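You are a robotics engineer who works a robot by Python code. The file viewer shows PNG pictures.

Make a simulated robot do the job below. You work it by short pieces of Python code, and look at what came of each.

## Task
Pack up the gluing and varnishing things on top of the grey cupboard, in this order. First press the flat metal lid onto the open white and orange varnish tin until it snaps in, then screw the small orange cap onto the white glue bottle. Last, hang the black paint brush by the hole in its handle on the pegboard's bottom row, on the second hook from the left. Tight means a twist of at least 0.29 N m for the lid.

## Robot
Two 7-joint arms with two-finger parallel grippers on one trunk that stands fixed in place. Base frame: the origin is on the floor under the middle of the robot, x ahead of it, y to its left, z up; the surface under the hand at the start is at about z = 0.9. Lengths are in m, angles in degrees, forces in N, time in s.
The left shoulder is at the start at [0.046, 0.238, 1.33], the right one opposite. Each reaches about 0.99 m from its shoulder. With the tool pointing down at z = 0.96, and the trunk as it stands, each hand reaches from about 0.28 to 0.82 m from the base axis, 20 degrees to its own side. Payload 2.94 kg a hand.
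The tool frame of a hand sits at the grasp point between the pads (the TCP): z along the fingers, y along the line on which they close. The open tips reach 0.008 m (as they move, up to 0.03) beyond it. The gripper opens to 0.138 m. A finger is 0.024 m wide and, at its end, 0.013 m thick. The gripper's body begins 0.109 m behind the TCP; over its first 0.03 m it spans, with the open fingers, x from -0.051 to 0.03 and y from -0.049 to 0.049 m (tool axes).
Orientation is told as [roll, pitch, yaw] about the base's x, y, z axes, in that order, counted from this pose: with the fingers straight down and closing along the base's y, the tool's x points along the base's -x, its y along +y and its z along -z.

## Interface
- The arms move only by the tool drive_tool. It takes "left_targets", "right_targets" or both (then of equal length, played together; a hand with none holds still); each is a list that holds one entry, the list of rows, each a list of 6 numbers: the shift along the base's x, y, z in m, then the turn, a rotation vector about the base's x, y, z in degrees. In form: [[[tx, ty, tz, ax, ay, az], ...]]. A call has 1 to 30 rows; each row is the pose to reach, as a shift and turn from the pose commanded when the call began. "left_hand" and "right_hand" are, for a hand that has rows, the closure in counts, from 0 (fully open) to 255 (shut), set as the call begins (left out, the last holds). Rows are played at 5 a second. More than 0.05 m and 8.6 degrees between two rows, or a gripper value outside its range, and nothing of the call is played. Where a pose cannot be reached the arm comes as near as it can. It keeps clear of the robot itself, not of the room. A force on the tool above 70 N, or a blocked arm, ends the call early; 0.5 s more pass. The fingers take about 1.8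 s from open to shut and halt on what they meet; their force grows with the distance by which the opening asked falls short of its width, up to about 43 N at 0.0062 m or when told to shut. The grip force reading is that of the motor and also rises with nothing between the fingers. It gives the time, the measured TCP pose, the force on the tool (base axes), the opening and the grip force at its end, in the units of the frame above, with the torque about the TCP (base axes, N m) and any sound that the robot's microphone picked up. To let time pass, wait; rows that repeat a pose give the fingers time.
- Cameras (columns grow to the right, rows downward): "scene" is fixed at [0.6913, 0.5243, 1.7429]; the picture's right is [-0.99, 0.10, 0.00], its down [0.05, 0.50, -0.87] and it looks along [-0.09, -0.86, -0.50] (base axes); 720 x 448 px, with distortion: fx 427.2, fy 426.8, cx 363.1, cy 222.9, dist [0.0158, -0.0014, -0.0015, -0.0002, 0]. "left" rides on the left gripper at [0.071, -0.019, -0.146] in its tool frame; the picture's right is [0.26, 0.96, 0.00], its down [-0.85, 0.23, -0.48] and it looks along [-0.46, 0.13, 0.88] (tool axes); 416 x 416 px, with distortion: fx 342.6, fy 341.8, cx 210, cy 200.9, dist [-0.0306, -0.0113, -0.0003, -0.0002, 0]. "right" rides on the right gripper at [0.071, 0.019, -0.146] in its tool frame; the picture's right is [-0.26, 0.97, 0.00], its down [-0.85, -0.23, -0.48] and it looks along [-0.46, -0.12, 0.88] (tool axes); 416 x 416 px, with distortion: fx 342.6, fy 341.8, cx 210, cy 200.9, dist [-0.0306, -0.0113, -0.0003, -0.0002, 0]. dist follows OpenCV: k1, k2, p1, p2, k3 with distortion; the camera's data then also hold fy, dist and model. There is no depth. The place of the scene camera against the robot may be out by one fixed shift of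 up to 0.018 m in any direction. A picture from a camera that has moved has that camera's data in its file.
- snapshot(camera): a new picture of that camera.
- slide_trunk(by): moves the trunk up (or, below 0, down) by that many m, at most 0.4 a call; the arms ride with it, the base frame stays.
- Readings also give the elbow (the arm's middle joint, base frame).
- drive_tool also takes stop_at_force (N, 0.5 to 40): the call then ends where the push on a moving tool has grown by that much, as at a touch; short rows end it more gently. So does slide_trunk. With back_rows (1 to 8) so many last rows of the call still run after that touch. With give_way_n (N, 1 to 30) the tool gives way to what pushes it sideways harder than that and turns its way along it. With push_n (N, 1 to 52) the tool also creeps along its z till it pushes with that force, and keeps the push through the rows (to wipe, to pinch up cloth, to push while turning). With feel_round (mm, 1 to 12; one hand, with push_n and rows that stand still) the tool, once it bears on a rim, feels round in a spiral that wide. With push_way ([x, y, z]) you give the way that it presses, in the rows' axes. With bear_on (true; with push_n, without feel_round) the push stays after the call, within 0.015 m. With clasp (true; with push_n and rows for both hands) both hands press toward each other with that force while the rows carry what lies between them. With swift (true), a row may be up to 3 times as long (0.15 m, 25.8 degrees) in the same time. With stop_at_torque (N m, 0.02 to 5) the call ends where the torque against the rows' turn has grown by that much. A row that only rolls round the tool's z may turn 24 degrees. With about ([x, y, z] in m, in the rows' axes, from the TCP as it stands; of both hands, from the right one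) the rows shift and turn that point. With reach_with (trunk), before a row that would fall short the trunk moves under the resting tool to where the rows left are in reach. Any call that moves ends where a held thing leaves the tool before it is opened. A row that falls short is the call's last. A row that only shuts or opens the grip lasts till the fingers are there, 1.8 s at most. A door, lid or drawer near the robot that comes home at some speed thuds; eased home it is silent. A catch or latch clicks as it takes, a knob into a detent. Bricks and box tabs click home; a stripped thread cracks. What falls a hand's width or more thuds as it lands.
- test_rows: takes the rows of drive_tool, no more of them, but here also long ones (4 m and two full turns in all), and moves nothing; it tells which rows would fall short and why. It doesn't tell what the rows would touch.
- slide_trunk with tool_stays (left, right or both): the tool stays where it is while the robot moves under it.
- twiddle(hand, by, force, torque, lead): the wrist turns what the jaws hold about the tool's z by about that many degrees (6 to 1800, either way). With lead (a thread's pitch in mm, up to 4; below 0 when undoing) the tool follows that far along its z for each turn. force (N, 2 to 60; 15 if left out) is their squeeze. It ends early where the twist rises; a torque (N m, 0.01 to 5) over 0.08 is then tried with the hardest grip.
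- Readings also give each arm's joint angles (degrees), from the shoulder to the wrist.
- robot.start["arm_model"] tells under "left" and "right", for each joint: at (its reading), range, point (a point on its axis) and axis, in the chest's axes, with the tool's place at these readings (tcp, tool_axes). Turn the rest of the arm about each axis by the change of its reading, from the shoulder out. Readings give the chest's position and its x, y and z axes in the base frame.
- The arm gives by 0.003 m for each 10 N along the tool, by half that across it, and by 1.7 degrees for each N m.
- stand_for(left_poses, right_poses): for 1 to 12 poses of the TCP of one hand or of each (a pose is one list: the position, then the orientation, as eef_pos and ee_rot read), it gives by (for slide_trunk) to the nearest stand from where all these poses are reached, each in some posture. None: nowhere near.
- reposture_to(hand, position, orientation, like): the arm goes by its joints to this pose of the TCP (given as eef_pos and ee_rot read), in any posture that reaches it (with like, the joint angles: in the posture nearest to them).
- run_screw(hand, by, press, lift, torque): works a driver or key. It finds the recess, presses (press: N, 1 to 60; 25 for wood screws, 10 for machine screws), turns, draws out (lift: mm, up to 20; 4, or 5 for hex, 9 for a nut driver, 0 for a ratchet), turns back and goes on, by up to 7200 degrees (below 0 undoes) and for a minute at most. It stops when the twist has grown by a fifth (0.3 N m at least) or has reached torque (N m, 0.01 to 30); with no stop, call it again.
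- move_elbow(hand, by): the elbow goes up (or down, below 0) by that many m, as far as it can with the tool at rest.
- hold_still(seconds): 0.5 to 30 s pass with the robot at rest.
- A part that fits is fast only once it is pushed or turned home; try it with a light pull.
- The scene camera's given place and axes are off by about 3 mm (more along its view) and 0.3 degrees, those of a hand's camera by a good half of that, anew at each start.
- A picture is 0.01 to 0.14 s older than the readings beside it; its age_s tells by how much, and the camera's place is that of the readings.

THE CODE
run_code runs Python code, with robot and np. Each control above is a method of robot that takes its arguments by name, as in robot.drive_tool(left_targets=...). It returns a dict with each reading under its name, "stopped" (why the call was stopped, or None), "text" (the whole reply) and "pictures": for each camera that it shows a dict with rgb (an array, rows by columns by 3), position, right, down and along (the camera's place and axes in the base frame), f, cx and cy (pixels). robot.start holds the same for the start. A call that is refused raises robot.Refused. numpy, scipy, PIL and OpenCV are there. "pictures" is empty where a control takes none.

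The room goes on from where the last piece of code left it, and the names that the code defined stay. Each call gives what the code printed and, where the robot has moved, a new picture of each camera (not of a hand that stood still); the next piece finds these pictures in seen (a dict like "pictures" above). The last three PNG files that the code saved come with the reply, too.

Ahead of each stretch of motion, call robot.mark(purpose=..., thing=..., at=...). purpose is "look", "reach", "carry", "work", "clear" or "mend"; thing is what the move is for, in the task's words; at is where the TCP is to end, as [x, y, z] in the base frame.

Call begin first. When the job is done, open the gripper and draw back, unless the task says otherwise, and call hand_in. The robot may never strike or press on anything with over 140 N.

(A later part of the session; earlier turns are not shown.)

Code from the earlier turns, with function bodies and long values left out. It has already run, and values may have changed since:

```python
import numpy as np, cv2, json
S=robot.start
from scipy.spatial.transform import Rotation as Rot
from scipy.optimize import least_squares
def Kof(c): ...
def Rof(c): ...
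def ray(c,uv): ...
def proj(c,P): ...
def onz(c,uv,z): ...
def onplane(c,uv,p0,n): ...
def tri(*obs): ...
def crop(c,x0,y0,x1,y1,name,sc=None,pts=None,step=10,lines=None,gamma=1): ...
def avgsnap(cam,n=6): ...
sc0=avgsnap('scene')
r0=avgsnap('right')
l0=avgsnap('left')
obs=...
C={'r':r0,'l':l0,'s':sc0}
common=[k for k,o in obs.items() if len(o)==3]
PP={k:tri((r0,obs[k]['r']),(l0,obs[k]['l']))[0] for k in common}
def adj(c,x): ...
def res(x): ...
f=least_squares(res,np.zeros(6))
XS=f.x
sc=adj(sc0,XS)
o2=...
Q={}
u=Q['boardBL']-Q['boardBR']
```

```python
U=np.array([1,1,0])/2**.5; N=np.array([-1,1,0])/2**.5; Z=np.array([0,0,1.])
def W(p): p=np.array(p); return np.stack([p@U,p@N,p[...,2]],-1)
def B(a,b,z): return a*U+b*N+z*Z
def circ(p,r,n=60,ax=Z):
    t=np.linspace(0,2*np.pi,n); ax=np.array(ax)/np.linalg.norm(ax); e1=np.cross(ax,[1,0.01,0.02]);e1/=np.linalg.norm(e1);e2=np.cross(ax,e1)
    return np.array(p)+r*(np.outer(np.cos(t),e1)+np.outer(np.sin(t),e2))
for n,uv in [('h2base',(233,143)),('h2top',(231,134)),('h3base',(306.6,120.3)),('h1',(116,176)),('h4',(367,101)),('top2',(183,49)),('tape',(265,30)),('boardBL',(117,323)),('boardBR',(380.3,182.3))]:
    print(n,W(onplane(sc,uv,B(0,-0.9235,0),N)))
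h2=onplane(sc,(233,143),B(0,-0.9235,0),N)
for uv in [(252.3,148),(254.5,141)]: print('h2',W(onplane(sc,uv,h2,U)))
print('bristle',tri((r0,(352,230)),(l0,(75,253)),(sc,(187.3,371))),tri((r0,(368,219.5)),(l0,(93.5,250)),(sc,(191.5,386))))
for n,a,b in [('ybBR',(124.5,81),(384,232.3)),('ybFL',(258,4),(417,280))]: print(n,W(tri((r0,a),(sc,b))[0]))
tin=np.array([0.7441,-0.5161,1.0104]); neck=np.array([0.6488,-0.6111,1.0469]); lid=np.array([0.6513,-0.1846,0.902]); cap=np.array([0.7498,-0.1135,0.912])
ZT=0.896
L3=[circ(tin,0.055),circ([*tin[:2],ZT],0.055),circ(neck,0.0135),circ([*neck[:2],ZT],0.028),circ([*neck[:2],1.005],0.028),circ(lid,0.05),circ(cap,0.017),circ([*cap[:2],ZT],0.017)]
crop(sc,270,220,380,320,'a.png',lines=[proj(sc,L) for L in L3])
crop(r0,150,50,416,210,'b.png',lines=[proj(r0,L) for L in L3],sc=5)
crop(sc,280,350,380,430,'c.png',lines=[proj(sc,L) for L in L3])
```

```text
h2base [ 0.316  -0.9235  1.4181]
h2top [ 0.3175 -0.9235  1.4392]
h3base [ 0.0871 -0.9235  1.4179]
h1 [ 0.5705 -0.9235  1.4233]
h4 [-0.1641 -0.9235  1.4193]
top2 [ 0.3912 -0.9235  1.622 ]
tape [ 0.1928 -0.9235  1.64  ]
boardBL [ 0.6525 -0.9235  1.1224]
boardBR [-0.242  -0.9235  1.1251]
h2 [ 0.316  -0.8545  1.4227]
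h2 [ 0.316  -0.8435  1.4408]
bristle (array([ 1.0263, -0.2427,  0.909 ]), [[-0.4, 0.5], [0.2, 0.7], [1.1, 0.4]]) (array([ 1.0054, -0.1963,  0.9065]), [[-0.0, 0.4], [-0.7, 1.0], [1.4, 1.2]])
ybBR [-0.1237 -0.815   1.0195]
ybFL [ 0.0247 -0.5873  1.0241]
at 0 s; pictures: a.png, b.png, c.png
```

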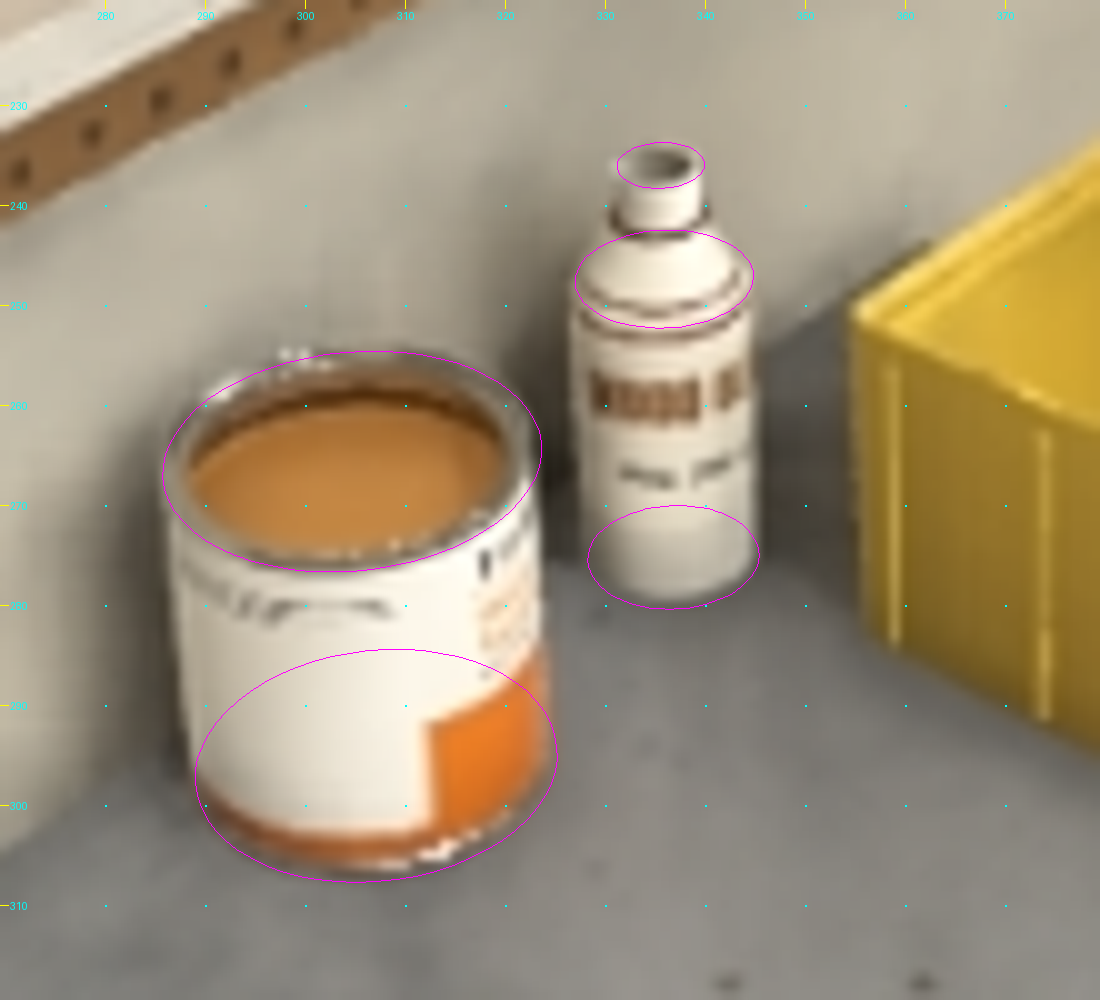

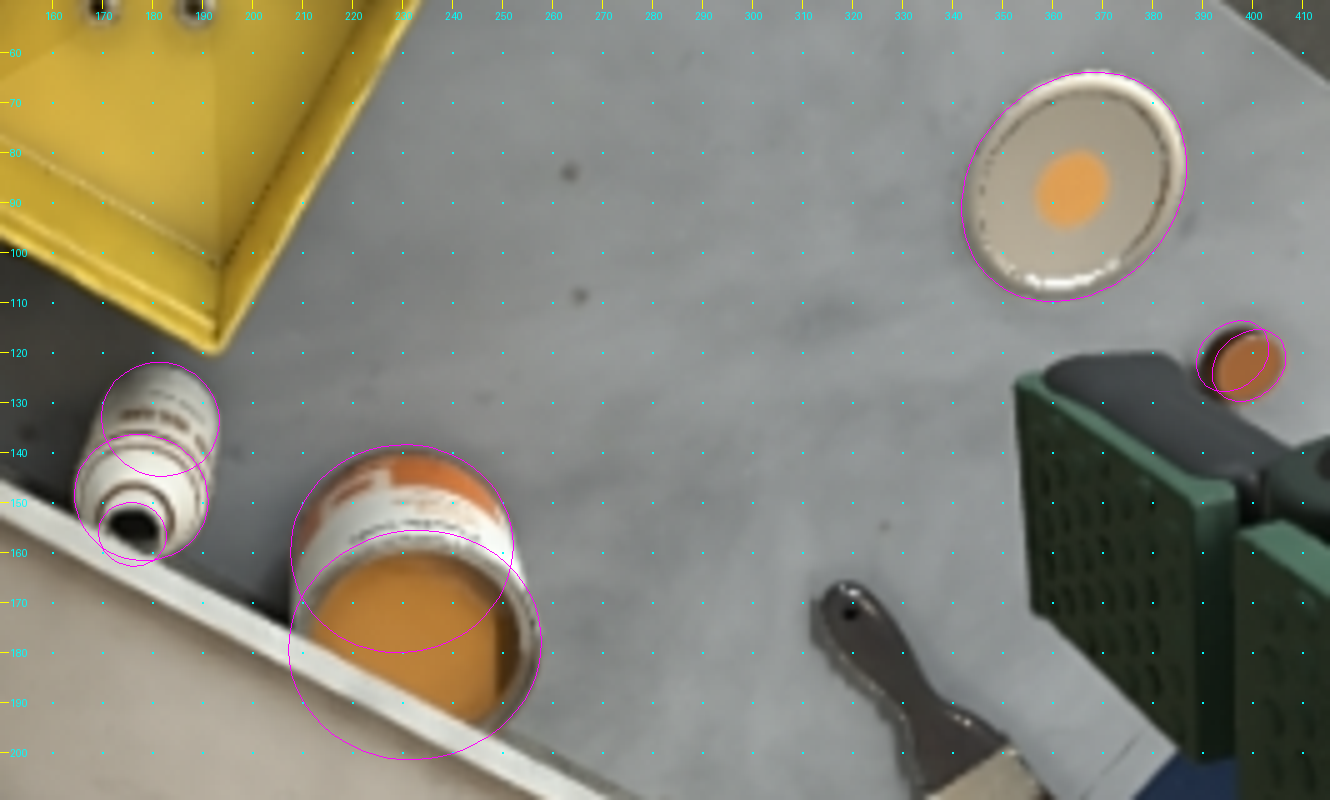

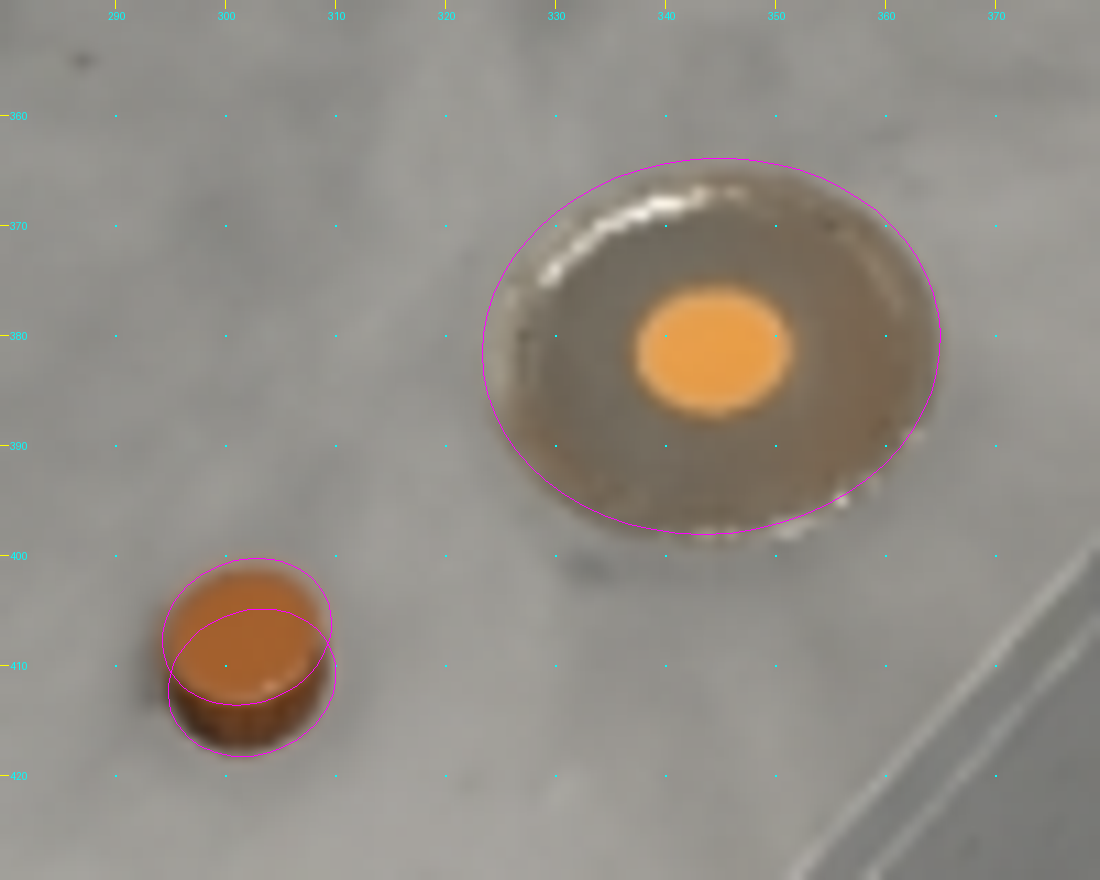

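```python
R0=np.diag([-1.,1,-1])
def Rtool(rpy): return Rot.from_euler('xyz',rpy,degrees=True).as_matrix()@R0
def rpy_of(R): return Rot.from_matrix(R@R0.T).as_euler('xyz',degrees=True)
print(Rtool([0,-45,-45]))
def sf(**k):
    try: r=robot.stand_for(**k); return r['text']
    except robot.Refused as e: return 'REF '+str(e)
print('L cap',sf(left_poses=[[0.75,-0.1135,0.925,0,0,-25]]))
print('R cap',sf(right_poses=[[0.75,-0.1135,0.925,0,0,0]]))
for p in (0,-10,-20,-30,-40): print('R brush',p,sf(right_poses=[[0.89,-0.282,0.925,0,p,25]]))
print('R lid',sf(right_poses=[[0.651,-0.185,0.915,0,-45,-45],[0.744,-0.516,1.03,0,-45,-45]]))
print('R bottle',sf(right_poses=[[0.649,-0.611,0.99,0,-45,-55]]))
```

```text
[[-0.5     0.7071  0.5   ]
 [ 0.5     0.7071 -0.5   ]
 [-0.7071  0.     -0.7071]]
L cap by: None
R cap by: -0.4
R brush 0 by: None
R brush -10 by: None
R brush -20 by: -0.4
R brush -30 by: -0.4
R brush -40 by: -0.4
R lid by: -0.1
R bottle by: 0.0
at 0 s; pictures: scene
```

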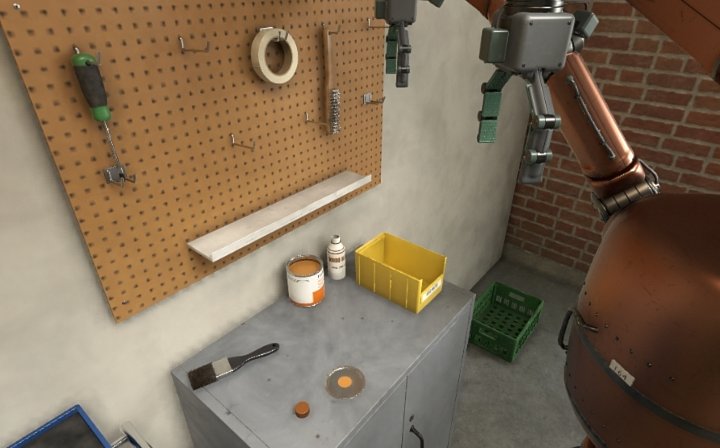

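```python
AM=S['arm_model']
def chest(r): return np.array(r['chest position']),np.array(r['chest axes']).T
def fk(h,q,ch,full=False):
    m=AM[h]; R=np.eye(3); t=np.zeros(3); pts=[]
    for i in range(7):
        p=np.array(m['point'][i]); a=np.array(m['axis'][i]); a=a/np.linalg.norm(a)
        pts.append(R@p+t)
        Ri=Rot.from_rotvec(a*np.radians(q[i]-m['at'][i])).as_matrix()
        t=t+R@(p-Ri@p); R=R@Ri
    P=ch[0]+ch[1]@(R@np.array(m['tcp'])+t); Rt=ch[1]@R@np.array(m['tool_axes']).T
    if full: return P,Rt,np.array([ch[0]+ch[1]@p for p in pts])
    return P,Rt
ch0=chest(S)
P,R,pts=fk('right',S['right_joint angles'],ch0,True); print(P,R,pts)
print(np.linalg.norm(pts[3]-pts[1]),np.linalg.norm(pts[5]-pts[3]),np.linalg.norm(P-pts[5]))
for e in (2,10,20,30,48,90):
    q=list(S['right_joint angles']);q[3]=e;pts=fk('right',q,ch0,True)[2];print(e,np.linalg.norm(pts[5]-pts[1]))
def ik(h,p,R,ch,q0,w=0.0005):
    lo,hi=np.array(AM[h]['range']).T; q0=np.clip(np.array(q0,float),lo+1.1,hi-1.1)
    def r(q):
        P,Rt=fk(h,q,ch); return np.concatenate([(P-p)*100,Rot.from_matrix(Rt@R.T).as_rotvec()*20,(q-q0)*w])
    f=least_squares(r,q0,bounds=(lo+1,hi-1),max_nfev=80); return f.x,np.linalg.norm(f.fun[:3])*10,np.degrees(np.linalg.norm(f.fun[3:6])/20)
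def rowto(h,p,R,st):
    p0=np.array(st[h+'_eef_pos']);Rc=Rtool(st[h+'_ee_rot'])
    return [*(np.array(p)-p0),*np.degrees(Rot.from_matrix(R@Rc.T).as_rotvec())]
r=robot.test_rows(right_targets=[[rowto('right',[0.55,-0.3,1.2],Rtool([0,-30,-30]),S),rowto('right',[0.651,-0.185,0.915],Rtool([0,-45,-45]),S)]]); print({k:v for k,v in r.items() if k!='pictures'})
for y in (-45,-35,-25,-15): print('R lid',y,sf(right_poses=[[0.645,-0.18,0.915,0,-45,y]]))
for p in (-10,-20,-30,-40): print('R cap',p,sf(right_poses=[[0.75,-0.1135,0.925,0,p,10]]),'L',sf(left_poses=[[0.75,-0.1135,0.925,0,p,-26]]))
```

```text
[ 0.4983 -0.4997  1.5427] [[-1.0001  0.0003 -0.0003]
 [ 0.0003  1.      0.0002]
 [ 0.0003  0.0002 -1.0001]] [[ 0.0302 -0.1741  1.2938]
 [ 0.0441 -0.2363  1.3312]
 [ 0.1092 -0.2429  1.4225]
 [ 0.2653 -0.2893  1.6302]
 [ 0.3297 -0.3546  1.6997]
 [ 0.4983 -0.4996  1.7998]
 [ 0.4984 -0.4997  1.7448]]
0.37574745741628374 0.356779437062532 0.25702450040620617
2 0.7246941953346838
10 0.7293935605098337
20 0.7302989997119577
30 0.7256790623858428
48 0.7035808507873952
90 0.5868842826405621
{'stopped': None, 'text': 'right hand would fall short: row 2 (row 2: joint 2, 3 at its end (1 is at the shoulder); short by 0.306 m and 20.0 degrees; another posture of the arm reaches the last pose; with reach_with the robot looks for a place from which the rows are in reach)', 'right hand would fall short': 'row 2 (row 2: joint 2, 3 at its end (1 is at the shoulder); short by 0.306 m and 20.0 degrees; another posture of the arm reaches the last pose; with reach_with the robot looks for a place from which the rows are in reach)'}
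R lid -45 by: 0.0
R lid -35 by: 0.0
R lid -25 by: 0.0
R lid -15 by: 0.0
R cap -10 by: -0.4 L by: -0.4
R cap -20 by: -0.2 L by: -0.4
R cap -30 by: -0.1 L by: -0.4
R cap -40 by: 0.0 L by: -0.2
at 0 s; pictures: scene
```

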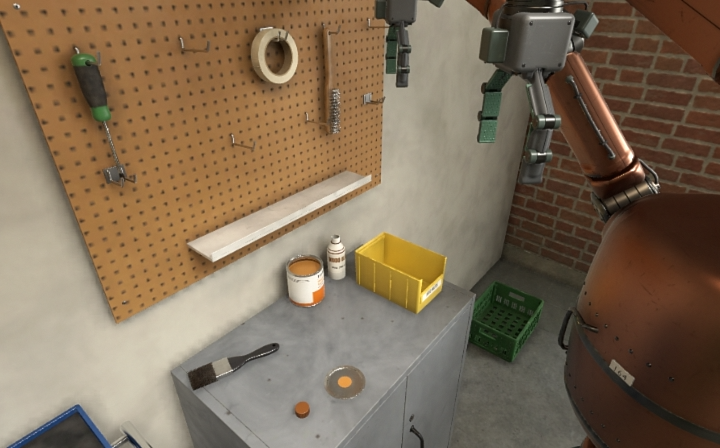

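```python
import io,contextlib
def sfb(**k): return robot.stand_for(**k).get('by')
for z in (1.33,1.1,0.93):
    print(z,[(x,sfb(right_poses=[[x,-0.238,z,0,-90,0]])) for x in (0.94,0.97,1.0,1.02,1.04,1.06,1.08,1.1,1.12,1.15)])
rng=np.random.default_rng(0)
def sols(h,p,R,ch,n=30):
    lo,hi=np.array(AM[h]['range']).T; out=[]
    for i in range(n):
        q,e,a=ik(h,np.array(p),R,ch,rng.uniform(lo,hi))
        if e<1 and a<0.5: out.append(q)
    return out
for q in sorted(sols('right',[0.645,-0.18,0.915],Rtool([0,-45,-40]),ch0),key=lambda q:q[2]):
    print(q.round(0),fk('right',q,ch0,True)[2][3])
```

```text
1.33 [(0.94, -0.1), (0.97, -0.1), (1.0, -0.2), (1.02, None), (1.04, None), (1.06, None), (1.08, None), (1.1, None), (1.12, None), (1.15, None)]
1.1 [(0.94, -0.2), (0.97, -0.3), (1.0, -0.4), (1.02, -0.4), (1.04, -0.4), (1.06, -0.4), (1.08, -0.4), (1.1, -0.4), (1.12, None), (1.15, None)]
0.93 [(0.94, -0.3), (0.97, -0.3), (1.0, -0.4), (1.02, -0.4), (1.04, -0.4), (1.06, -0.4), (1.08, -0.4), (1.1, -0.4), (1.12, -0.4), (1.15, None)]
[ 113.   13. -146.   84.  -99.   48.  -40.] [ 0.4066 -0.1603  1.4152]
[ 107.   24. -140.  105.   57.  -61.  160.] [ 0.4195 -0.2371  1.3975]
[  90.   34. -107.   87. -127.   78.  -54.] [ 0.4207 -0.317   1.3199]
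[ 74.  38. -98. 103.  36. -92. 133.] [ 0.3946 -0.3749  1.2295]
[  65.   36.  -70.   91. -152.   97.  -75.] [ 0.3799 -0.3783  1.1843]
[  62.   36.  -65.   91. -155.   98.  -78.] [ 0.3725 -0.3798  1.1675]
[  45.   27.  -61.   97.    7. -104.  102.] [ 0.3131 -0.3576  1.06  ]
[  55.   33.  -56.   93. -163.  101.  -86.] [ 0.3534 -0.3784  1.1279]
[  55.   33.  -56.   93. -163.  101.  -86.] [ 0.3534 -0.3784  1.1279]
[ 27.  -4. -24.  88. -35. -93.  64.] [ 0.2104 -0.196   0.9648]
[  33.   13.  -23.   98.  163.  103. -118.] [ 0.2608 -0.2993  0.9957]
[ 25. -15. -12.  86. -46. -85.  56.] [ 0.1889 -0.1345  0.9697]
[ 24. -19.  -7.  85. -51. -82.  53.] [ 0.1824 -0.111   0.9759]
[ 24. -22.  -4.  85. -54. -79.  51.] [ 0.1784 -0.0938  0.982 ]
[ 24. -22.  -4.  85. -54. -79.  51.] [ 0.1784 -0.0938  0.982 ]
[  23.  -22.    7.  103.  131.   80. -151.] [ 0.1714 -0.1007  0.9757]
at 0 s; pictures: scene
```

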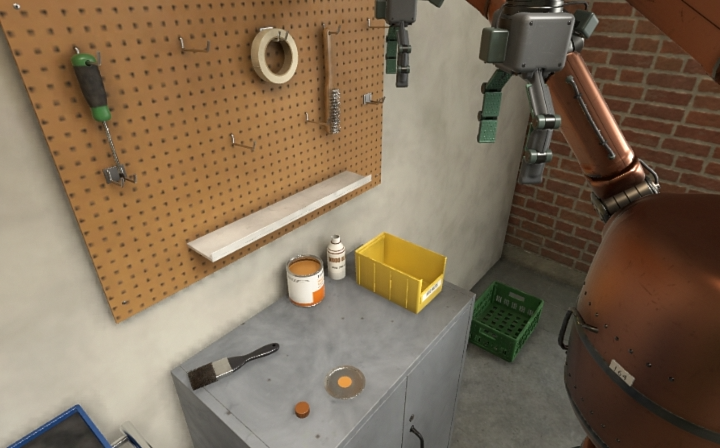

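```python
ENV={'board':((-0.245,-1.2,1.12),(0.655,-0.9235,1.85)),
'wall':((-3,-1.3,0),(3,-0.947,3)),
'shelf':((-0.07,-0.93,1.216),(0.472,-0.824,1.243)),
'cup':((-0.175,-0.945,0),(0.574,-0.49,0.897)),
'ybox':((-0.126,-0.817,0.89),(0.026,-0.585,1.025)),
'h1':((0.545,-0.93,1.40),(0.595,-0.84,1.445)),'h2':((0.313,-0.93,1.414),(0.319,-0.841,1.443)),'h3':((0.084,-0.93,1.414),(0.09,-0.841,1.443)),'h4':((-0.19,-0.93,1.40),(-0.14,-0.84,1.445)),
'wbrush':((-0.03,-0.93,1.36),(0.04,-0.84,1.66)),'tape':((0.12,-0.93,1.5),(0.26,-0.84,1.66)),'tophooks':((-0.22,-0.93,1.61),(0.62,-0.84,1.66)),'sdriver':((0.54,-0.93,1.42),(0.61,-0.87,1.65)),
'trolley':((0.62,-0.95,0),(1.4,-0.42,1.0))}
CYL={'tin':(W(tin)[:2],0.054,1.015),'bottle':(W(neck)[:2],0.028,1.047)}
def dists(P):
    w=W(P); out={}
    for k,(lo,hi) in ENV.items():
        d=np.maximum(np.array(lo)-w,w-np.array(hi)); out[k]=np.linalg.norm(np.maximum(d,0),axis=1)+np.minimum(d.max(1),0)
    for k,(c,r,zt) in CYL.items():
        d=np.stack([np.linalg.norm(w[:,:2]-c,axis=1)-r,w[:,2]-zt],1); out[k]=np.linalg.norm(np.maximum(d,0),axis=1)+np.minimum(d.max(1),0)
    return out
def boxpts(lo,hi,s=0.012):
    g=[np.linspace(a,b,max(2,int(abs(b-a)/s)+1)) for a,b in zip(lo,hi)]; return np.stack(np.meshgrid(*g),-1).reshape(-1,3)
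def handpts(h,w=0.138,tip=None):
    if tip is None: tip=np.interp(w,[0,0.05,0.1,0.138],[0.03,0.029,0.021,0.008])
    s=1 if h=='right' else -1
    parts={'body':np.vstack([boxpts((-0.04,-0.055,-0.2),(0.04,0.055,-0.109)),boxpts((-0.06,-0.03,-0.17),(-0.04,0.03,-0.11)),boxpts((-0.05,-0.05,-0.3),(0.05,0.05,-0.2))]),
    'cam':boxpts((0.05,s*0.019-0.025,-0.18),(0.1,s*0.019+0.025,-0.135)),
    'fing':np.vstack([boxpts((-0.012,g*w/2,tip-0.035),(0.012,g*(w/2+0.013),tip),0.006) for g in(1,-1)]+[boxpts((-0.015,g*w/2,tip-0.085),(0.015,g*(w/2+0.022),tip-0.035),0.008) for g in(1,-1)])}
    return parts
def clear_hand(h,p,R,w=0.138,n=4,skip=()):
    o=[]
    for k,P in handpts(h,w).items():
        for e,d in dists(p+P@R.T).items():
            if e not in skip and (k,e) not in skip: o.append((round(float(d.min()),3),k,e))
    return sorted(o)[:n]
def clear_q(h,q,ch,w=0.138,n=3,skip=()):
    p,R,pts=fk(h,q,ch,True); o=clear_hand(h,p,R,w,n,skip)
    for k,a,b,r in (('upper',1,3,0.06),('fore',3,5,0.055)):
        P=np.linspace(pts[a],pts[b],20)
        for e,d in dists(P).items(): o.append((round(float(d.min()-r),3),k,e))
    return sorted(o)[:n]
q0=np.array(S['right_joint angles'])
Rl=Rtool([0,-43,-40]); pre=np.array([0.651,-0.185,0.9])-Rl[:,2]*0.07+Z*0.07
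print(pre)
for q in sorted(sols('right',pre,Rl,ch0,30),key=lambda q:q[2]):
    path=[q0+(q-q0)*t for t in np.linspace(0,1,15)]
    Ps=np.array([fk('right',x,ch0)[0] for x in path]); d=Ps[-1]-Ps[0]; d/=np.linalg.norm(d); dev=np.linalg.norm(np.cross(Ps-Ps[0],d),axis=1).max()
    print(q.round(0),round(dev,2),min(clear_q('right',x,ch0)[0] for x in path))
```

```text
[ 0.6144 -0.1543  1.0212]
[ 124.   26. -139.  117.   69.  -58.  157.] 0.92 (0.047, 'fing', 'tophooks')
[ 123.   24. -136.   95.  -96.   57.  -48.] 0.78 (0.059, 'fing', 'tophooks')
[ 120.   28. -130.   95. -100.   62.  -48.] 0.75 (0.059, 'fing', 'tophooks')
[ 116.   33. -130.  117.   65.  -69.  153.] 0.87 (0.04, 'fing', 'tophooks')
[ 114.   34. -128.  117.   65.  -71.  152.] 0.86 (0.039, 'fing', 'tophooks')
[ 111.   36. -125.  117.   63.  -74.  150.] 0.84 (0.037, 'fing', 'tophooks')
[ 104.   39. -116.  117.   60.  -82.  146.] 0.79 (0.031, 'fing', 'tophooks')
[ 108.   36. -113.   96. -111.   77.  -53.] 0.67 (0.059, 'fing', 'tophooks')
[ 107.   36. -112.   96. -111.   77.  -53.] 0.67 (0.059, 'fing', 'tophooks')
[  95.   42. -106.  116.   55.  -91.  141.] 0.72 (0.026, 'fing', 'tophooks')
[  83.   42.  -93.  116.   48. -101.  134.] 0.64 (0.02, 'fing', 'tophooks')
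[  82.   42.  -91.  115.   48. -102.  133.] 0.63 (0.02, 'fing', 'tophooks')
[  77.   41.  -86.  115.   44. -105.  130.] 0.6 (0.018, 'fing', 'tophooks')
[  64.   37.  -71.  113.   33. -114.  118.] 0.51 (0.007, 'body', 'tophooks')
[  64.   37.  -71.  113.   33. -114.  118.] 0.51 (0.007, 'body', 'tophooks')
[  64.   37.  -71.  113.   33. -114.  118.] 0.51 (0.007, 'body', 'tophooks')
[  34.   -5.  -25.   99.  -33. -111.   58.] 0.35 (-0.026, 'fing', 'tape')
[  31.  -17.  -14.   97.  -47. -102.   47.] 0.34 (-0.035, 'fing', 'tape')
[  31.  -19.  -12.   96.  -49. -100.   46.] 0.34 (-0.04, 'fing', 'tape')
[  34.   -1.  -11.  112.  147.  114. -140.] 0.17 (-0.035, 'fing', 'wbrush')
[ 31. -22. -10.  96. -52. -98.  44.] 0.34 (-0.045, 'fing', 'tape')
[ 31. -22. -10.  96. -52. -98.  44.] 0.34 (-0.045, 'fing', 'tape')
[  30.  -15.   -3.  113.  134.  105. -152.] 0.18 (-0.028, 'fing', 'wbrush')
[  29.  -22.    2.  114.  128.   99. -157.] 0.18 (-0.023, 'fing', 'wbrush')
at 0 s; pictures: none, as the robot has not moved
```

```python
from scipy.interpolate import PchipInterpolator, CubicSpline
from scipy.spatial.transform import Slerp, RotationSpline
CMD={h:(np.array(S[h+'_eef_pos']),Rtool(S[h+'_ee_rot'])) for h in('left','right')}
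def path(h,wps,n=None,v=0.035,w=6.5,start=None,ease=True):
    p0,Rs=start or CMD[h]
    Ps=np.array([p0]+[np.array(x[0],float) for x in wps]); Rr=Rot.from_matrix(np.array([Rs]+[x[1] for x in wps]))
    seg=[max(np.linalg.norm(Ps[i+1]-Ps[i])/v,np.degrees((Rr[i+1]*Rr[i].inv()).magnitude())/w,1e-3) for i in range(len(wps))]
    T=np.concatenate([[0],np.cumsum(seg)])
    if n is None: n=int(np.ceil(T[-1]*1.15))+(2 if ease else 0)
    wt=np.ones(n)
    if ease and n>=4: wt[0]=wt[-1]=0.4; wt[1]=wt[-2]=0.8
    ts=np.minimum(np.cumsum(wt)/wt.sum()*T[-1],T[-1])
    return list(zip(PchipInterpolator(T,Ps)(ts),Slerp(T,Rr)(ts).as_matrix()))
def rows(h,poses,start=None):
    p0,Rs=start or CMD[h]
    return [[[*map(float,p-p0),*map(float,np.degrees(Rot.from_matrix(R@Rs.T).as_rotvec()))] for p,R in poses]]
def test(h,poses):
    try: return robot.test_rows(**{h+'_targets':rows(h,poses)})['text']
    except robot.Refused as e: return 'REF '+str(e)
gl=np.array([0.645,-0.18,0.915])
print(test('right',path('right',[(pre,Rl),(gl,Rl)],n=28)))
for mid,rp in [((0.55,-0.45,1.25),(0,-45,-30)),((0.65,-0.35,1.3),(0,-70,-20)),((0.7,-0.25,1.3),(0,-90,0)),((0.8,-0.15,1.2),(0,-90,10)),((0.6,-0.3,1.4),(0,-60,20)),((0.6,-0.2,1.3),(0,-70,40)),((0.75,-0.2,1.15),(0,-60,0)),((0.5,-0.5,1.15),(0,-20,-20))]:
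    print(mid,rp,test('right',path('right',[(mid,Rtool(rp)),(pre,Rl),(gl,Rl)],n=30)))
```

```text
right hand would fall short: row 14, 15, 16, 17, 18, 19, 20, 21, 22, 23, 24, 25, 26, 27, 28 (row 14: joint 2, 3 at its end (1 is at the shoulder); short by 0.006 m and 1.0 degrees; another posture of the arm reaches the last pose; with reach_with the robot looks for a place from which the rows are in reach)
(0.55, -0.45, 1.25) (0, -45, -30) right hand would fall short: row 16, 17, 18, 19, 20, 21, 22, 23, 24, 25, 26, 27, 28, 29, 30 (row 16: joint 2, 3 at its end (1 is at the shoulder); short by 0.011 m and 0.0 degrees; another posture of the arm reaches the last pose; with reach_with the robot looks for a place from which the rows are in reach)
(0.65, -0.35, 1.3) (0, -70, -20) right hand would fall short: row 14, 15, 16, 17, 18, 19, 20, 21, 22, 23, 24, 25, 26, 27, 28, 29, 30 (row 14: joint 2, 3 at its end (1 is at the shoulder); short by 0.004 m and 1.0 degrees; another posture of the arm reaches the last pose; with reach_with the robot looks for a place from which the rows are in reach)
(0.7, -0.25, 1.3) (0, -90, 0) right hand would fall short: row 14, 15, 16, 17, 18, 19, 20, 21, 22, 23, 24, 25, 26, 27, 28, 29, 30 (row 14: joint 2, 5 at its end (1 is at the shoulder); short by 0.01 m and 3.0 degrees; another posture of the arm reaches the last pose; with reach_with the robot looks for a place from which the rows are in reach)
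(0.8, -0.15, 1.2) (0, -90, 10) right hand would fall short: row 14, 15, 16, 17, 18, 19, 20, 21, 22, 23, 24, 25, 26, 27, 28, 29, 30 (row 14: joint 2, 3 at its end (1 is at the shoulder); short by 0.025 m and 6.0 degrees; another posture of the arm reaches the last pose; with reach_with the robot looks for a place from which the rows are in reach)
(0.6, -0.3, 1.4) (0, -60, 20) right hand would fall short: row 17, 18, 19, 20, 21, 22, 23, 24, 25, 26, 27, 28, 29, 30 (row 17: joint 2, 3 at its end (1 is at the shoulder); short by 0.023 m and 3.0 degrees; another posture of the arm reaches the last pose; with reach_with the robot looks for a place from which the rows are in reach)
(0.6, -0.2, 1.3) (0, -70, 40) right hand would fall short: row 16, 17, 18, 19, 20, 21, 22, 23, 24, 25, 26, 27, 28, 29, 30 (row 16: joint 2, 3 at its end (1 is at the shoulder); short by 0.01 m and 3.0 degrees; another posture of the arm reaches the last pose; with reach_with the robot looks for a place from which the rows are in reach)
(0.75, -0.2, 1.15) (0, -60, 0) right hand would fall short: row 17, 18, 19, 20, 21, 22, 23, 24, 25, 26, 27, 28, 29, 30 (row 17: joint 2, 3 at its end (1 is at the shoulder); short by 0.012 m and 2.0 degrees; another posture of the arm reaches the last pose; with reach_with the robot looks for a place from which the rows are in reach)
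(0.5, -0.5, 1.15) (0, -20, -20) right hand would fall short: row 20, 21, 22, 23, 24, 25, 26, 27, 28, 29, 30 (row 20: joint 2, 3 at its end (1 is at the shoulder); short by 0.046 m and 3.0 degrees; another posture of the arm reaches the last pose; with reach_with the robot looks for a place from which the rows are in reach)
at 0 s; pictures: scene
```

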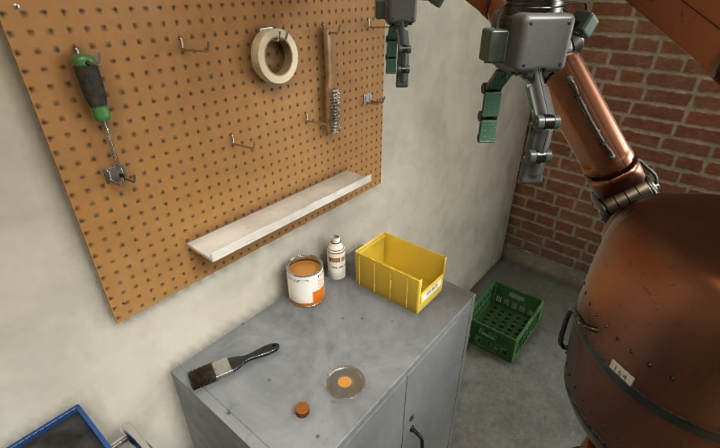

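```python
def rotm(a,t):
    K=np.array([[0,-a[2],a[1]],[a[2],0,-a[0]],[-a[1],a[0],0]]); return np.eye(3)+np.sin(t)[:,None,None]*K+(1-np.cos(t))[:,None,None]*(K@K)
def fkv(h,Qs,ch):
    m=AM[h]; n=len(Qs); R=np.tile(np.eye(3),(n,1,1)); t=np.zeros((n,3)); pts=[]
    for i in range(7):
        p=np.array(m['point'][i]); a=np.array(m['axis'][i]); a=a/np.linalg.norm(a)
        pts.append(R@p+t); Ri=rotm(a,np.radians(Qs[:,i]-m['at'][i]))
        t=t+np.einsum('nij,nj->ni',R,p-Ri@p); R=R@Ri
    P=ch[0]+(R@np.array(m['tcp'])+t)@ch[1].T
    return P,ch[1]@R@np.array(m['tool_axes']).T,ch[0]+np.stack(pts,1)@ch[1].T
pL,RL,ptsL=fk('left',S['left_joint angles'],ch0,True)
LP=np.vstack([np.linspace(ptsL[1],ptsL[3],6),np.linspace(ptsL[3],ptsL[5],6),np.linspace(ptsL[5],pL,8)])
n=60000
Q1=rng.uniform([0,-20,-100,40,-80,-114,20],[90,50,20,135,80,-15,170],(n,7))
P1,R1,_=fkv('right',Q1,ch0)
cost=np.linalg.norm(P1-pre,axis=1)+0.25*Rot.from_matrix(R1@Rl.T).magnitude()
ok=(P1[:,2]>1.03)&(cost<0.45); Q1=Q1[ok];cost=cost[ok];P1=P1[ok]; print(len(Q1))
def evalQ(Q1):
    P1=fkv('right',Q1,ch0)[0]
    p0=fk('right',q0,ch0)[0]; d=P1-p0; d/=np.linalg.norm(d,axis=1)[:,None]
    dev=np.zeros(len(Q1)); cl=np.ones(len(Q1)); cL=np.ones(len(Q1))
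    for t in np.linspace(0.05,1,20):
        P,R,pts=fkv('right',q0+(Q1-q0)*t,ch0)
        dev=np.maximum(dev,np.linalg.norm(np.cross(P-p0,d),axis=1))
        for X in (P,(P+pts[:,5])/2,pts[:,5]):
            cl=np.minimum(cl,np.min(list(dists(X).values()),0)); cL=np.minimum(cL,np.linalg.norm(X[:,None]-LP,axis=2).min(1))
    return dev,cl,cL
dev,cl,cL=evalQ(Q1)
ok=np.where((dev<0.17)&(cl>0.125)&(cL>0.2))[0]; print(len(ok))
for i in ok[np.argsort(cost[ok])][:10]:
    p,R=fk('right',Q1[i],ch0); print(Q1[i].round(0),p.round(3),rpy_of(R).round(0),round(cost[i],2),round(dev[i],2),round(cl[i],3),round(cL[i],2))
```

```text
1189
0
at 0 s; pictures: none, as the robot has not moved
```

```python
n=150000
Q1=rng.uniform([-30,-20,-100,40,-110,-114,0],[100,70,40,140,110,-8,170],(n,7))
P1,R1,_=fkv('right',Q1,ch0)
cost=np.linalg.norm(P1-pre,axis=1)+0.25*Rot.from_matrix(R1@Rl.T).magnitude()
ok=(P1[:,2]>1.03)&(cost<0.7); Q1=Q1[ok];cost=cost[ok];P1=P1[ok]; print(len(Q1))
dev,cl,cL=evalQ(Q1)
for dm,cm in ((0.19,0.1),(0.19,0.06),(0.3,0.11)):
    ok=np.where((dev<dm)&(cl>cm))[0]; print(dm,cm,len(ok))
    for i in ok[np.argsort(cost[ok])][:6]:
        p,R=fk('right',Q1[i],ch0); print(Q1[i].round(0),p.round(3),rpy_of(R).round(0),round(cost[i],2),round(dev[i],2),round(cl[i],3),round(cL[i],2))
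```

```text
11469
0.19 0.1 0
0.19 0.06 2
[ 26. -17.   3. 103. -61. -20. 105.] [ 0.707 -0.222  1.266] [ 110.  -20. -111.] 0.67 0.17 0.061 0.39
[ 21.   4. -17. 123. -24. -27.  43.] [ 0.626 -0.127  1.329] [ 152.  -60. -134.] 0.69 0.18 0.062 0.29
0.3 0.11 0
at 0 s; pictures: none, as the robot has not moved
```

```python
HP=np.array([[sx,sy,sz] for sx in(-.012,.012) for sy in(-.085,.085) for sz in(0.008,-0.06)]+[[sx,sy,sz] for sx in(-.06,.045) for sy in(-.055,.055) for sz in(-0.11,-0.2,-0.3)]+[[.1,.02,-.15],[0,0,0]])
loq,hiq=np.array(AM['right']['range']).T
def leg(Qa,Qb,m=14):
    Pa=fkv('right',Qa,ch0)[0];Pb=fkv('right',Qb,ch0)[0]; d=Pb-Pa; Ln=np.linalg.norm(d,axis=1); d/=Ln[:,None]
    n=len(Qa); dev=np.zeros(n);cl=np.ones(n);cL=np.ones(n);ln=np.zeros(n);sink=np.zeros(n);Pp=Pa;Rp=fkv('right',Qa,ch0)[1];rot=np.zeros(n);tr=np.ones(n)
    for t in np.linspace(1/m,1,m):
        P,R,pts=fkv('right',Qa+(Qb-Qa)*t,ch0)
        s=np.clip(((P-Pa)*d).sum(1),0,Ln); dev=np.maximum(dev,np.linalg.norm(P-Pa-s[:,None]*d,axis=1))
        X=(P[:,None]+np.einsum('nij,kj->nki',R,HP)).reshape(-1,3)
        cl=np.minimum(cl,np.min(list(dists(X).values()),0).reshape(n,-1).min(1))
        cl=np.minimum(cl,np.min(list(dists(pts[:,3]).values()),0)-0.06)
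        cl=np.minimum(cl,np.min(list(dists((pts[:,3]+pts[:,5])/2).values()),0)-0.055)
        for X in (P,pts[:,5],pts[:,3]): cL=np.minimum(cL,np.linalg.norm(X[:,None]-LP,axis=2).min(1))
        tr=np.minimum(tr,np.linalg.norm(pts[:,3,:2],axis=1))
        ln+=np.linalg.norm(P-Pp,axis=1);Pp=P; rot+=np.arccos(np.clip(((R*Rp).sum((1,2))-1)/2,-1,1));Rp=R
        sink=np.maximum(sink,np.minimum(Pa[:,2],Pb[:,2])-P[:,2])
    return dict(dev=dev,cl=cl,cL=cL,ln=ln,sink=sink,rot=rot,tr=tr,P=P,R=R)
def pen(l): return 20*(np.maximum(0,l['dev']-0.15)+2*np.maximum(0,0.065-l['cl'])+np.maximum(0,0.22-l['cL'])+np.maximum(0,l['sink']-0.03)+np.maximum(0,0.27-l['tr']))
def cst(X):
    Qa,Qb=X[:,:7],X[:,7:]; a=leg(np.tile(q0,(len(X),1)),Qa); b=leg(Qa,Qb)
    return a['ln']+b['ln']+np.linalg.norm(b['P']-pre,axis=1)+0.15*(a['rot']+b['rot']+Rot.from_matrix(b['R']@Rl.T).magnitude())+pen(a)+pen(b)+0.001*(abs(Qa-q0).max(1)+abs(Qb-Qa).max(1)),a,b
lo=np.concatenate([loq+4,[-20,-15,-100,30,-80,-110,20]]);hi=np.concatenate([hiq-4,[100,70,-10,135,80,-25,160]])
import time
best=[]
for tr in range(3):
    t0=time.time()
    mu=np.array([40,0,20,110,60,50,110, 15,10,-20,110,0,-40,100.])+rng.normal(0,10,14); Cv=np.eye(14)*30**2
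    for it in range(35):
        X=np.clip(rng.multivariate_normal(mu,Cv,400),lo,hi); c=cst(X)[0]; E=X[np.argsort(c)[:40]]; Cv=0.5*Cv+0.5*((E-mu).T@(E-mu))/40; mu=E.mean(0)
    c,a,b=cst(mu[None]); best.append((c[0],mu))
    print(c,mu.round(0),time.time()-t0)
    for l in(a,b): print({k:v[0].round(3) for k,v in l.items() if k!='R'},l['R'][0][:,2],l['R'][0][:,0])
```

```text
[3.0159] [101.  14.  11.   9.  41. 111. 125.   9.   4. -10. 129.  -1. -25.  84.] 18.644225120544434
{'dev': np.float64(0.096), 'cl': np.float64(0.047), 'cL': np.float64(0.22), 'ln': np.float64(0.359), 'sink': np.float64(0.0), 'rot': np.float64(2.312), 'tr': np.float64(0.399), 'P': array([ 0.645, -0.361,  1.597])} [-0.491  -0.5961  0.6353] [-0.6992  0.7047  0.1209]
{'dev': np.float64(0.148), 'cl': np.float64(0.066), 'cL': np.float64(0.263), 'ln': np.float64(0.544), 'sink': np.float64(0.0), 'rot': np.float64(2.207), 'tr': np.float64(0.288), 'P': array([ 0.613, -0.194,  1.247])} [0.9098 0.2251 0.3489] [-0.1612  0.9659 -0.2028]
[3.0193] [101.  14.  10.   9.  42. 111. 123.  12.   4. -10. 127.  -1. -25.  86.] 20.41201400756836
{'dev': np.float64(0.097), 'cl': np.float64(0.047), 'cL': np.float64(0.22), 'ln': np.float64(0.361), 'sink': np.float64(0.0), 'rot': np.float64(2.303), 'tr': np.float64(0.399), 'P': array([ 0.645, -0.361,  1.599])} [-0.4933 -0.5961  0.6336] [-0.6756  0.7214  0.1527]
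{'dev': np.float64(0.148), 'cl': np.float64(0.066), 'cL': np.float64(0.262), 'ln': np.float64(0.542), 'sink': np.float64(0.0), 'rot': np.float64(2.19), 'tr': np.float64(0.296), 'P': array([ 0.626, -0.187,  1.253])} [0.9064 0.2361 0.3504] [-0.1759  0.9649 -0.1952]
[3.0148] [101.  14.  10.  10.  43. 111. 126.  10.   5. -10. 127.  -2. -25.  83.] 16.556703329086304
{'dev': np.float64(0.096), 'cl': np.float64(0.047), 'cL': np.float64(0.22), 'ln': np.float64(0.358), 'sink': np.float64(0.0), 'rot': np.float64(2.297), 'tr': np.float64(0.399), 'P': array([ 0.645, -0.362,  1.597])} [-0.4932 -0.6069  0.6234] [-0.707   0.6971  0.1194]
{'dev': np.float64(0.148), 'cl': np.float64(0.066), 'cL': np.float64(0.263), 'ln': np.float64(0.548), 'sink': np.float64(0.0), 'rot': np.float64(2.265), 'tr': np.float64(0.298), 'P': array([ 0.625, -0.192,  1.241])} [0.9148 0.2323 0.3306] [-0.1491  0.9545 -0.2583]
at 0 s; pictures: none, as the robot has not moved
```

```python
def pen(l): return 20*(np.maximum(0,l['dev']-0.17)+2*np.maximum(0,0.05-l['cl'])+np.maximum(0,0.2-l['cL'])+np.maximum(0,l['sink']-0.04)+np.maximum(0,0.27-l['tr']))
lo=np.concatenate([loq+4,[-20,-18,-100,30,-80,-110,20]]);hi=np.concatenate([hiq-4,[100,70,0,135,80,-20,165]])
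def cem(mu,sig=20,its=30,cst=cst,lo=lo,hi=hi):
    mu=np.array(mu,float);Cv=np.eye(len(mu))*sig**2
    for it in range(its):
        X=np.clip(rng.multivariate_normal(mu,Cv,300),lo,hi); c=cst(X)[0]; E=X[np.argsort(c)[:35]]; Cv=0.5*Cv+0.5*((E-mu).T@(E-mu))/35; mu=E.mean(0)
    c,*ls=cst(mu[None]); best.append((c[0],mu)); print(c,mu.round(0))
    for l in ls: print('  ',{k:np.round(v[0],3).tolist() for k,v in l.items() if k!='R'},l['R'][0][:,2],l['R'][0][:,0])
cem([90,0,0,20,155,90,165, 30,0,-20,90,-20,-60,60],15)
cem([30,-5,10,90,130,70,165, 20,0,-20,90,20,-40,100],15)
cem([90,-15,100,20,40,30,120, 40,10,-40,70,20,-60,100],15)
```

```text
[2.2532] [107.  13.  26.  14.  45. 111. 124.  14.  -1.  -4. 125. -10. -20.  93.]
   {'dev': 0.075, 'cl': 0.049, 'cL': 0.2, 'ln': 0.288, 'sink': 0.0, 'rot': 1.941, 'tr': 0.397, 'P': [0.634, -0.382, 1.604]} [-0.4639 -0.8174  0.3416] [-0.7902  0.5561  0.2578]
   {'dev': 0.12, 'cl': 0.051, 'cL': 0.229, 'ln': 0.49, 'sink': 0.0, 'rot': 2.395, 'tr': 0.275, 'P': [0.629, -0.241, 1.288]} [0.8894 0.0734 0.4513] [-0.0394  0.9957 -0.0844]
[2.2545] [101.   8.  18.   7.  45. 111. 125.   9.   1.  -5. 126.  11. -21.  62.]
   {'dev': 0.078, 'cl': 0.048, 'cL': 0.201, 'ln': 0.351, 'sink': 0.0, 'rot': 2.194, 'tr': 0.397, 'P': [0.678, -0.331, 1.539]} [-0.359  -0.7427  0.5654] [-0.7557  0.5868  0.291 ]
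   {'dev': 0.125, 'cl': 0.057, 'cL': 0.25, 'ln': 0.472, 'sink': 0.0, 'rot': 2.297, 'tr': 0.276, 'P': [0.634, -0.222, 1.228]} [0.9059 0.1969 0.3751] [-0.0662  0.9404 -0.3338]
[2.3371] [112.  16.  31.  28.  43. 111. 134.   7.   3.  -7. 133.   2. -21.  69.]
   {'dev': 0.082, 'cl': 0.048, 'cL': 0.202, 'ln': 0.259, 'sink': 0.0, 'rot': 1.766, 'tr': 0.396, 'P': [0.54, -0.433, 1.68]} [-0.594  -0.8024  0.058 ] [-0.8022  0.5852 -0.1192]
   {'dev': 0.115, 'cl': 0.053, 'cL': 0.225, 'ln': 0.571, 'sink': 0.0, 'rot': 2.86, 'tr': 0.282, 'P': [0.586, -0.222, 1.278]} [0.8699 0.1889 0.4557] [-0.0174  0.935  -0.3544]
at 0 s; pictures: none, as the robot has not moved
```

```python
def pen(l,c=0.05): return 8*(np.maximum(0,l['dev']-0.17)+2*np.maximum(0,c-l['cl'])+np.maximum(0,0.18-l['cL'])+np.maximum(0,l['sink']-0.04)+np.maximum(0,0.26-l['tr']))
def cst2(X):
    Qa,Qb=X[:,:7],X[:,7:]; a=leg(np.tile(q0,(len(X),1)),Qa,10); b=leg(Qa,Qb,10)
    return a['ln']+b['ln']+np.linalg.norm(b['P']-pre,axis=1)+0.5*(a['rot']+b['rot']+Rot.from_matrix(b['R']@Rl.T).magnitude())+pen(a)+pen(b,0.06),a,b
lo=np.concatenate([loq+3,[-20,-20,-100,30,-100,-110,-20]]);hi=np.concatenate([hiq-3,[100,70,10,138,100,-20,165]])
for mu in ([90,0,0,20,155,90,165, 30,0,-20,90,-20,-60,60],[30,-5,10,110,120,70,165, 10,0,-10,110,20,-40,100],[70,-18,60,100,90,100,150, 10,0,-10,110,0,-40,80],[130,-10,130,110,10,60,120, 10,0,-10,110,0,-40,80]):
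    cem(mu,8,30,cst2,lo,hi)
```

```text
[3.8809] [ 89. -13.  43.  55.  10. 112.  40.  10.  -2.   1. 132. -15. -20.  38.]
   {'dev': 0.039, 'cl': 0.046, 'cL': 0.18, 'ln': 0.287, 'sink': 0.0, 'rot': 1.997, 'tr': 0.395, 'P': [0.534, -0.282, 1.485]} [-0.686  -0.665   0.2954] [0.1907 0.2276 0.955 ]
   {'dev': 0.083, 'cl': 0.1, 'cL': 0.325, 'ln': 0.322, 'sink': 0.0, 'rot': 2.253, 'tr': 0.263, 'P': [0.576, -0.311, 1.309]} [ 0.8643 -0.0642  0.4991] [ 0.4715  0.4497 -0.7587]
[3.8828] [ 97.  -4.  47.  63.  28. 112.  60. -12.   2.  -6. 138.   2. -21.  39.]
   {'dev': 0.046, 'cl': 0.045, 'cL': 0.18, 'ln': 0.189, 'sink': 0.0, 'rot': 1.467, 'tr': 0.397, 'P': [0.502, -0.386, 1.505]} [-0.6785 -0.7161 -0.1643] [-0.3655  0.135   0.921 ]
   {'dev': 0.076, 'cl': 0.068, 'cL': 0.292, 'ln': 0.518, 'sink': 0.0, 'rot': 3.006, 'tr': 0.262, 'P': [0.527, -0.293, 1.145]} [0.9741 0.0601 0.2182] [ 0.1287  0.646  -0.7525]
[3.7939] [103.  -1.  68.  43.  -3. 112.  44.  29. -14.  10. 132. -17. -20.  22.]
   {'dev': 0.035, 'cl': 0.047, 'cL': 0.18, 'ln': 0.195, 'sink': 0.024, 'rot': 1.977, 'tr': 0.397, 'P': [0.531, -0.376, 1.544]} [-0.7612 -0.6023  0.2406] [0.2398 0.0834 0.9673]
   {'dev': 0.069, 'cl': 0.062, 'cL': 0.245, 'ln': 0.272, 'sink': 0.0, 'rot': 2.008, 'tr': 0.261, 'P': [0.559, -0.331, 1.437]} [ 0.7022 -0.2199  0.6772] [ 0.7051  0.3479 -0.6181]
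[4.0116] [ 142.  -20.  138.  111.  -49.   40.   40.   45.  -20.   10.  133.  -60. -104.   17.]
   {'dev': 0.041, 'cl': 0.052, 'cL': 0.154, 'ln': 0.155, 'sink': 0.0, 'rot': 3.115, 'tr': 0.26, 'P': [0.471, -0.486, 1.437]} [ 0.0278 -0.9842  0.1751] [0.9629 0.0734 0.2599]
   {'dev': 0.114, 'cl': 0.063, 'cL': 0.163, 'ln': 0.467, 'sink': 0.0, 'rot': 1.923, 'tr': 0.288, 'P': [0.502, -0.35, 1.229]} [ 0.6528 -0.5421 -0.5292] [-0.1654  0.5798 -0.7979]
at 0 s; pictures: none, as the robot has not moved
```

```python
def cst3(X):
    Qa,Qb,Qc=X[:,:7],X[:,7:14],X[:,14:]; a=leg(np.tile(q0,(len(X),1)),Qa,7); b=leg(Qa,Qb,7); c=leg(Qb,Qc,7)
    return a['ln']+b['ln']+c['ln']+np.linalg.norm(c['P']-pre,axis=1)+0.3*(a['rot']+b['rot']+c['rot']+Rot.from_matrix(c['R']@Rl.T).magnitude())+pen(a)+pen(b,0.07)+pen(c,0.07),a,b,c
lo3=np.concatenate([loq+3,loq+3,[-20,-20,-100,30,-100,-110,-20]]);hi3=np.concatenate([hiq-3,hiq-3,[100,70,10,138,100,-20,165]])
for mu in ([90,-15,70,90,80,110,140, 15,-10,10,115,80,20,130, 20,10,-25,110,20,-60,100],[100,-15,80,50,70,110,140, 50,0,0,60,150,90,168, 20,0,-15,100,-10,-60,80]):
    cem(mu,8,50,cst3,lo3,hi3)
```

```text
[2.5052] [105.   0.  70.  50.  10. 112.  48.  57. -20.  42.  97. -10.  51.  34.  15.  -5.   9. 138. -13. -22.  35.]
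   {'dev': 0.04, 'cl': 0.048, 'cL': 0.18, 'ln': 0.144, 'sink': 0.001, 'rot': 1.741, 'tr': 0.398, 'P': [0.517, -0.418, 1.508]} [-0.7597 -0.6497 -0.0299] [ 0.0407 -0.0933  0.9949]
   {'dev': 0.028, 'cl': 0.073, 'cL': 0.23, 'ln': 0.079, 'sink': 0.0, 'rot': 1.247, 'tr': 0.328, 'P': [0.529, -0.412, 1.463]} [-0.1366 -0.4799  0.8667] [0.8875 0.3295 0.3223]
   {'dev': 0.012, 'cl': 0.087, 'cL': 0.405, 'ln': 0.123, 'sink': 0.0, 'rot': 1.078, 'tr': 0.26, 'P': [0.529, -0.37, 1.374]} [ 0.7706 -0.1952  0.6068] [ 0.6247  0.4207 -0.658 ]
[2.6167] [ 95.  -8.  46.  38.  19. 112.  57.  57. -18.  20.  86.  17.  57.  33.  31. -15.  10. 124.   8. -21.  15.]
   {'dev': 0.02, 'cl': 0.047, 'cL': 0.18, 'ln': 0.275, 'sink': 0.0, 'rot': 2.032, 'tr': 0.4, 'P': [0.603, -0.289, 1.495]} [-0.536  -0.7796  0.3242] [0.038  0.3614 0.9317]
   {'dev': 0.027, 'cl': 0.096, 'cL': 0.271, 'ln': 0.061, 'sink': 0.0, 'rot': 0.821, 'tr': 0.333, 'P': [0.62, -0.286, 1.48]} [-0.0223 -0.5753  0.8177] [0.5331 0.6851 0.4966]
   {'dev': 0.026, 'cl': 0.114, 'cL': 0.344, 'ln': 0.118, 'sink': 0.0, 'rot': 1.195, 'tr': 0.26, 'P': [0.644, -0.26, 1.397]} [ 0.7832 -0.034   0.621 ] [ 0.4987  0.6309 -0.5944]
at 0 s; pictures: none, as the robot has not moved
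```

```python
qa=np.array([88,-8,42,55,12,111,52.]); qb=np.array([12,4,-6,126,-8,-28,60.])
for A,Bq in((q0,qa),(qa,qb)):
    l=leg(A[None],Bq[None]); print({k:np.round(v[0],3).tolist() for k,v in l.items() if k!='R'})
    for t in np.linspace(0,1,9):
        q=A+(Bq-A)*t; p,R,pts=fk('right',q,ch0,True); print('  ',p.round(3),pts[5].round(3),clear_q('right',q,ch0,n=2))
print(rpy_of(R),np.degrees(Rot.from_matrix(R@Rl.T).magnitude()))
crop(r0,160,270,240,350,'a.png')
crop(sc0,220,125,270,160,'b.png',step=5)
crop(r0,305,160,345,200,'c.png',step=5,gamma=0.6)
```

```text
{'dev': 0.049, 'cl': 0.039, 'cL': 0.192, 'ln': 0.274, 'sink': 0.0, 'rot': 1.904, 'tr': 0.398, 'P': [0.529, -0.319, 1.497]}
   [ 0.498 -0.5    1.543] [ 0.498 -0.5    1.8  ] [(0.059, 'fing', 'tophooks'), (0.064, 'fing', 'wbrush')]
   [ 0.49 -0.52  1.52] [ 0.538 -0.475  1.768] [(0.049, 'fing', 'tophooks'), (0.054, 'fing', 'wbrush')]
   [ 0.48  -0.53   1.511] [ 0.576 -0.446  1.734] [(0.046, 'fing', 'tophooks'), (0.046, 'fing', 'wbrush')]
   [ 0.475 -0.527  1.511] [ 0.612 -0.411  1.695] [(0.046, 'fing', 'wbrush'), (0.049, 'body', 'tape')]
   [ 0.477 -0.51   1.516] [ 0.645 -0.371  1.652] [(0.049, 'body', 'tape'), (0.049, 'body', 'tophooks')]
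   [ 0.486 -0.479  1.521] [ 0.674 -0.325  1.602] [(0.064, 'body', 'tophooks'), (0.065, 'body', 'tape')]
   [ 0.499 -0.436  1.521] [ 0.697 -0.274  1.547] [(0.082, 'fing', 'tape'), (0.089, 'fing', 'wbrush')]
   [ 0.515 -0.382  1.513] [ 0.712 -0.218  1.487] [(0.108, 'fing', 'tape'), (0.123, 'body', 'h2')]
   [ 0.529 -0.319  1.497] [ 0.716 -0.158  1.424] [(0.144, 'fing', 'tape'), (0.165, 'body', 'h2')]
{'dev': 0.1, 'cl': 0.083, 'cL': 0.313, 'ln': 0.455, 'sink': 0.0, 'rot': 2.462, 'tr': 0.297, 'P': [0.636, -0.243, 1.245]}
   [ 0.529 -0.319  1.497] [ 0.716 -0.158  1.424] [(0.144, 'fing', 'tape'), (0.165, 'body', 'h2')]
   [ 0.542 -0.353  1.523] [ 0.701 -0.21   1.382] [(0.113, 'fing', 'tape'), (0.14, 'fing', 'tophooks')]
   [ 0.561 -0.363  1.541] [ 0.676 -0.248  1.342] [(0.095, 'fing', 'tape'), (0.118, 'body', 'shelf')]
   [ 0.587 -0.354  1.544] [ 0.642 -0.273  1.306] [(0.085, 'fing', 'tape'), (0.11, 'fing', 'tophooks')]
   [ 0.618 -0.332  1.524] [ 0.603 -0.287  1.272] [(0.084, 'fing', 'tape'), (0.118, 'fing', 'h2')]
   [ 0.645 -0.305  1.481] [ 0.558 -0.291  1.24 ] [(0.094, 'fing', 'tape'), (0.105, 'fing', 'h2')]
   [ 0.662 -0.278  1.416] [ 0.507 -0.288  1.211] [(0.105, 'fore', 'ybox'), (0.11, 'fing', 'h2')]
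   [ 0.661 -0.256  1.335] [ 0.453 -0.28   1.186] [(0.108, 'fore', 'ybox'), (0.114, 'fore', 'cup')]
   [ 0.636 -0.243  1.245] [ 0.393 -0.27   1.166] [(0.127, 'fore', 'ybox'), (0.13, 'fore', 'cup')]
[113.1571 -38.9555 -98.5638] 83.19648055001375
at 0 s; pictures: a.png, b.png, c.png
```

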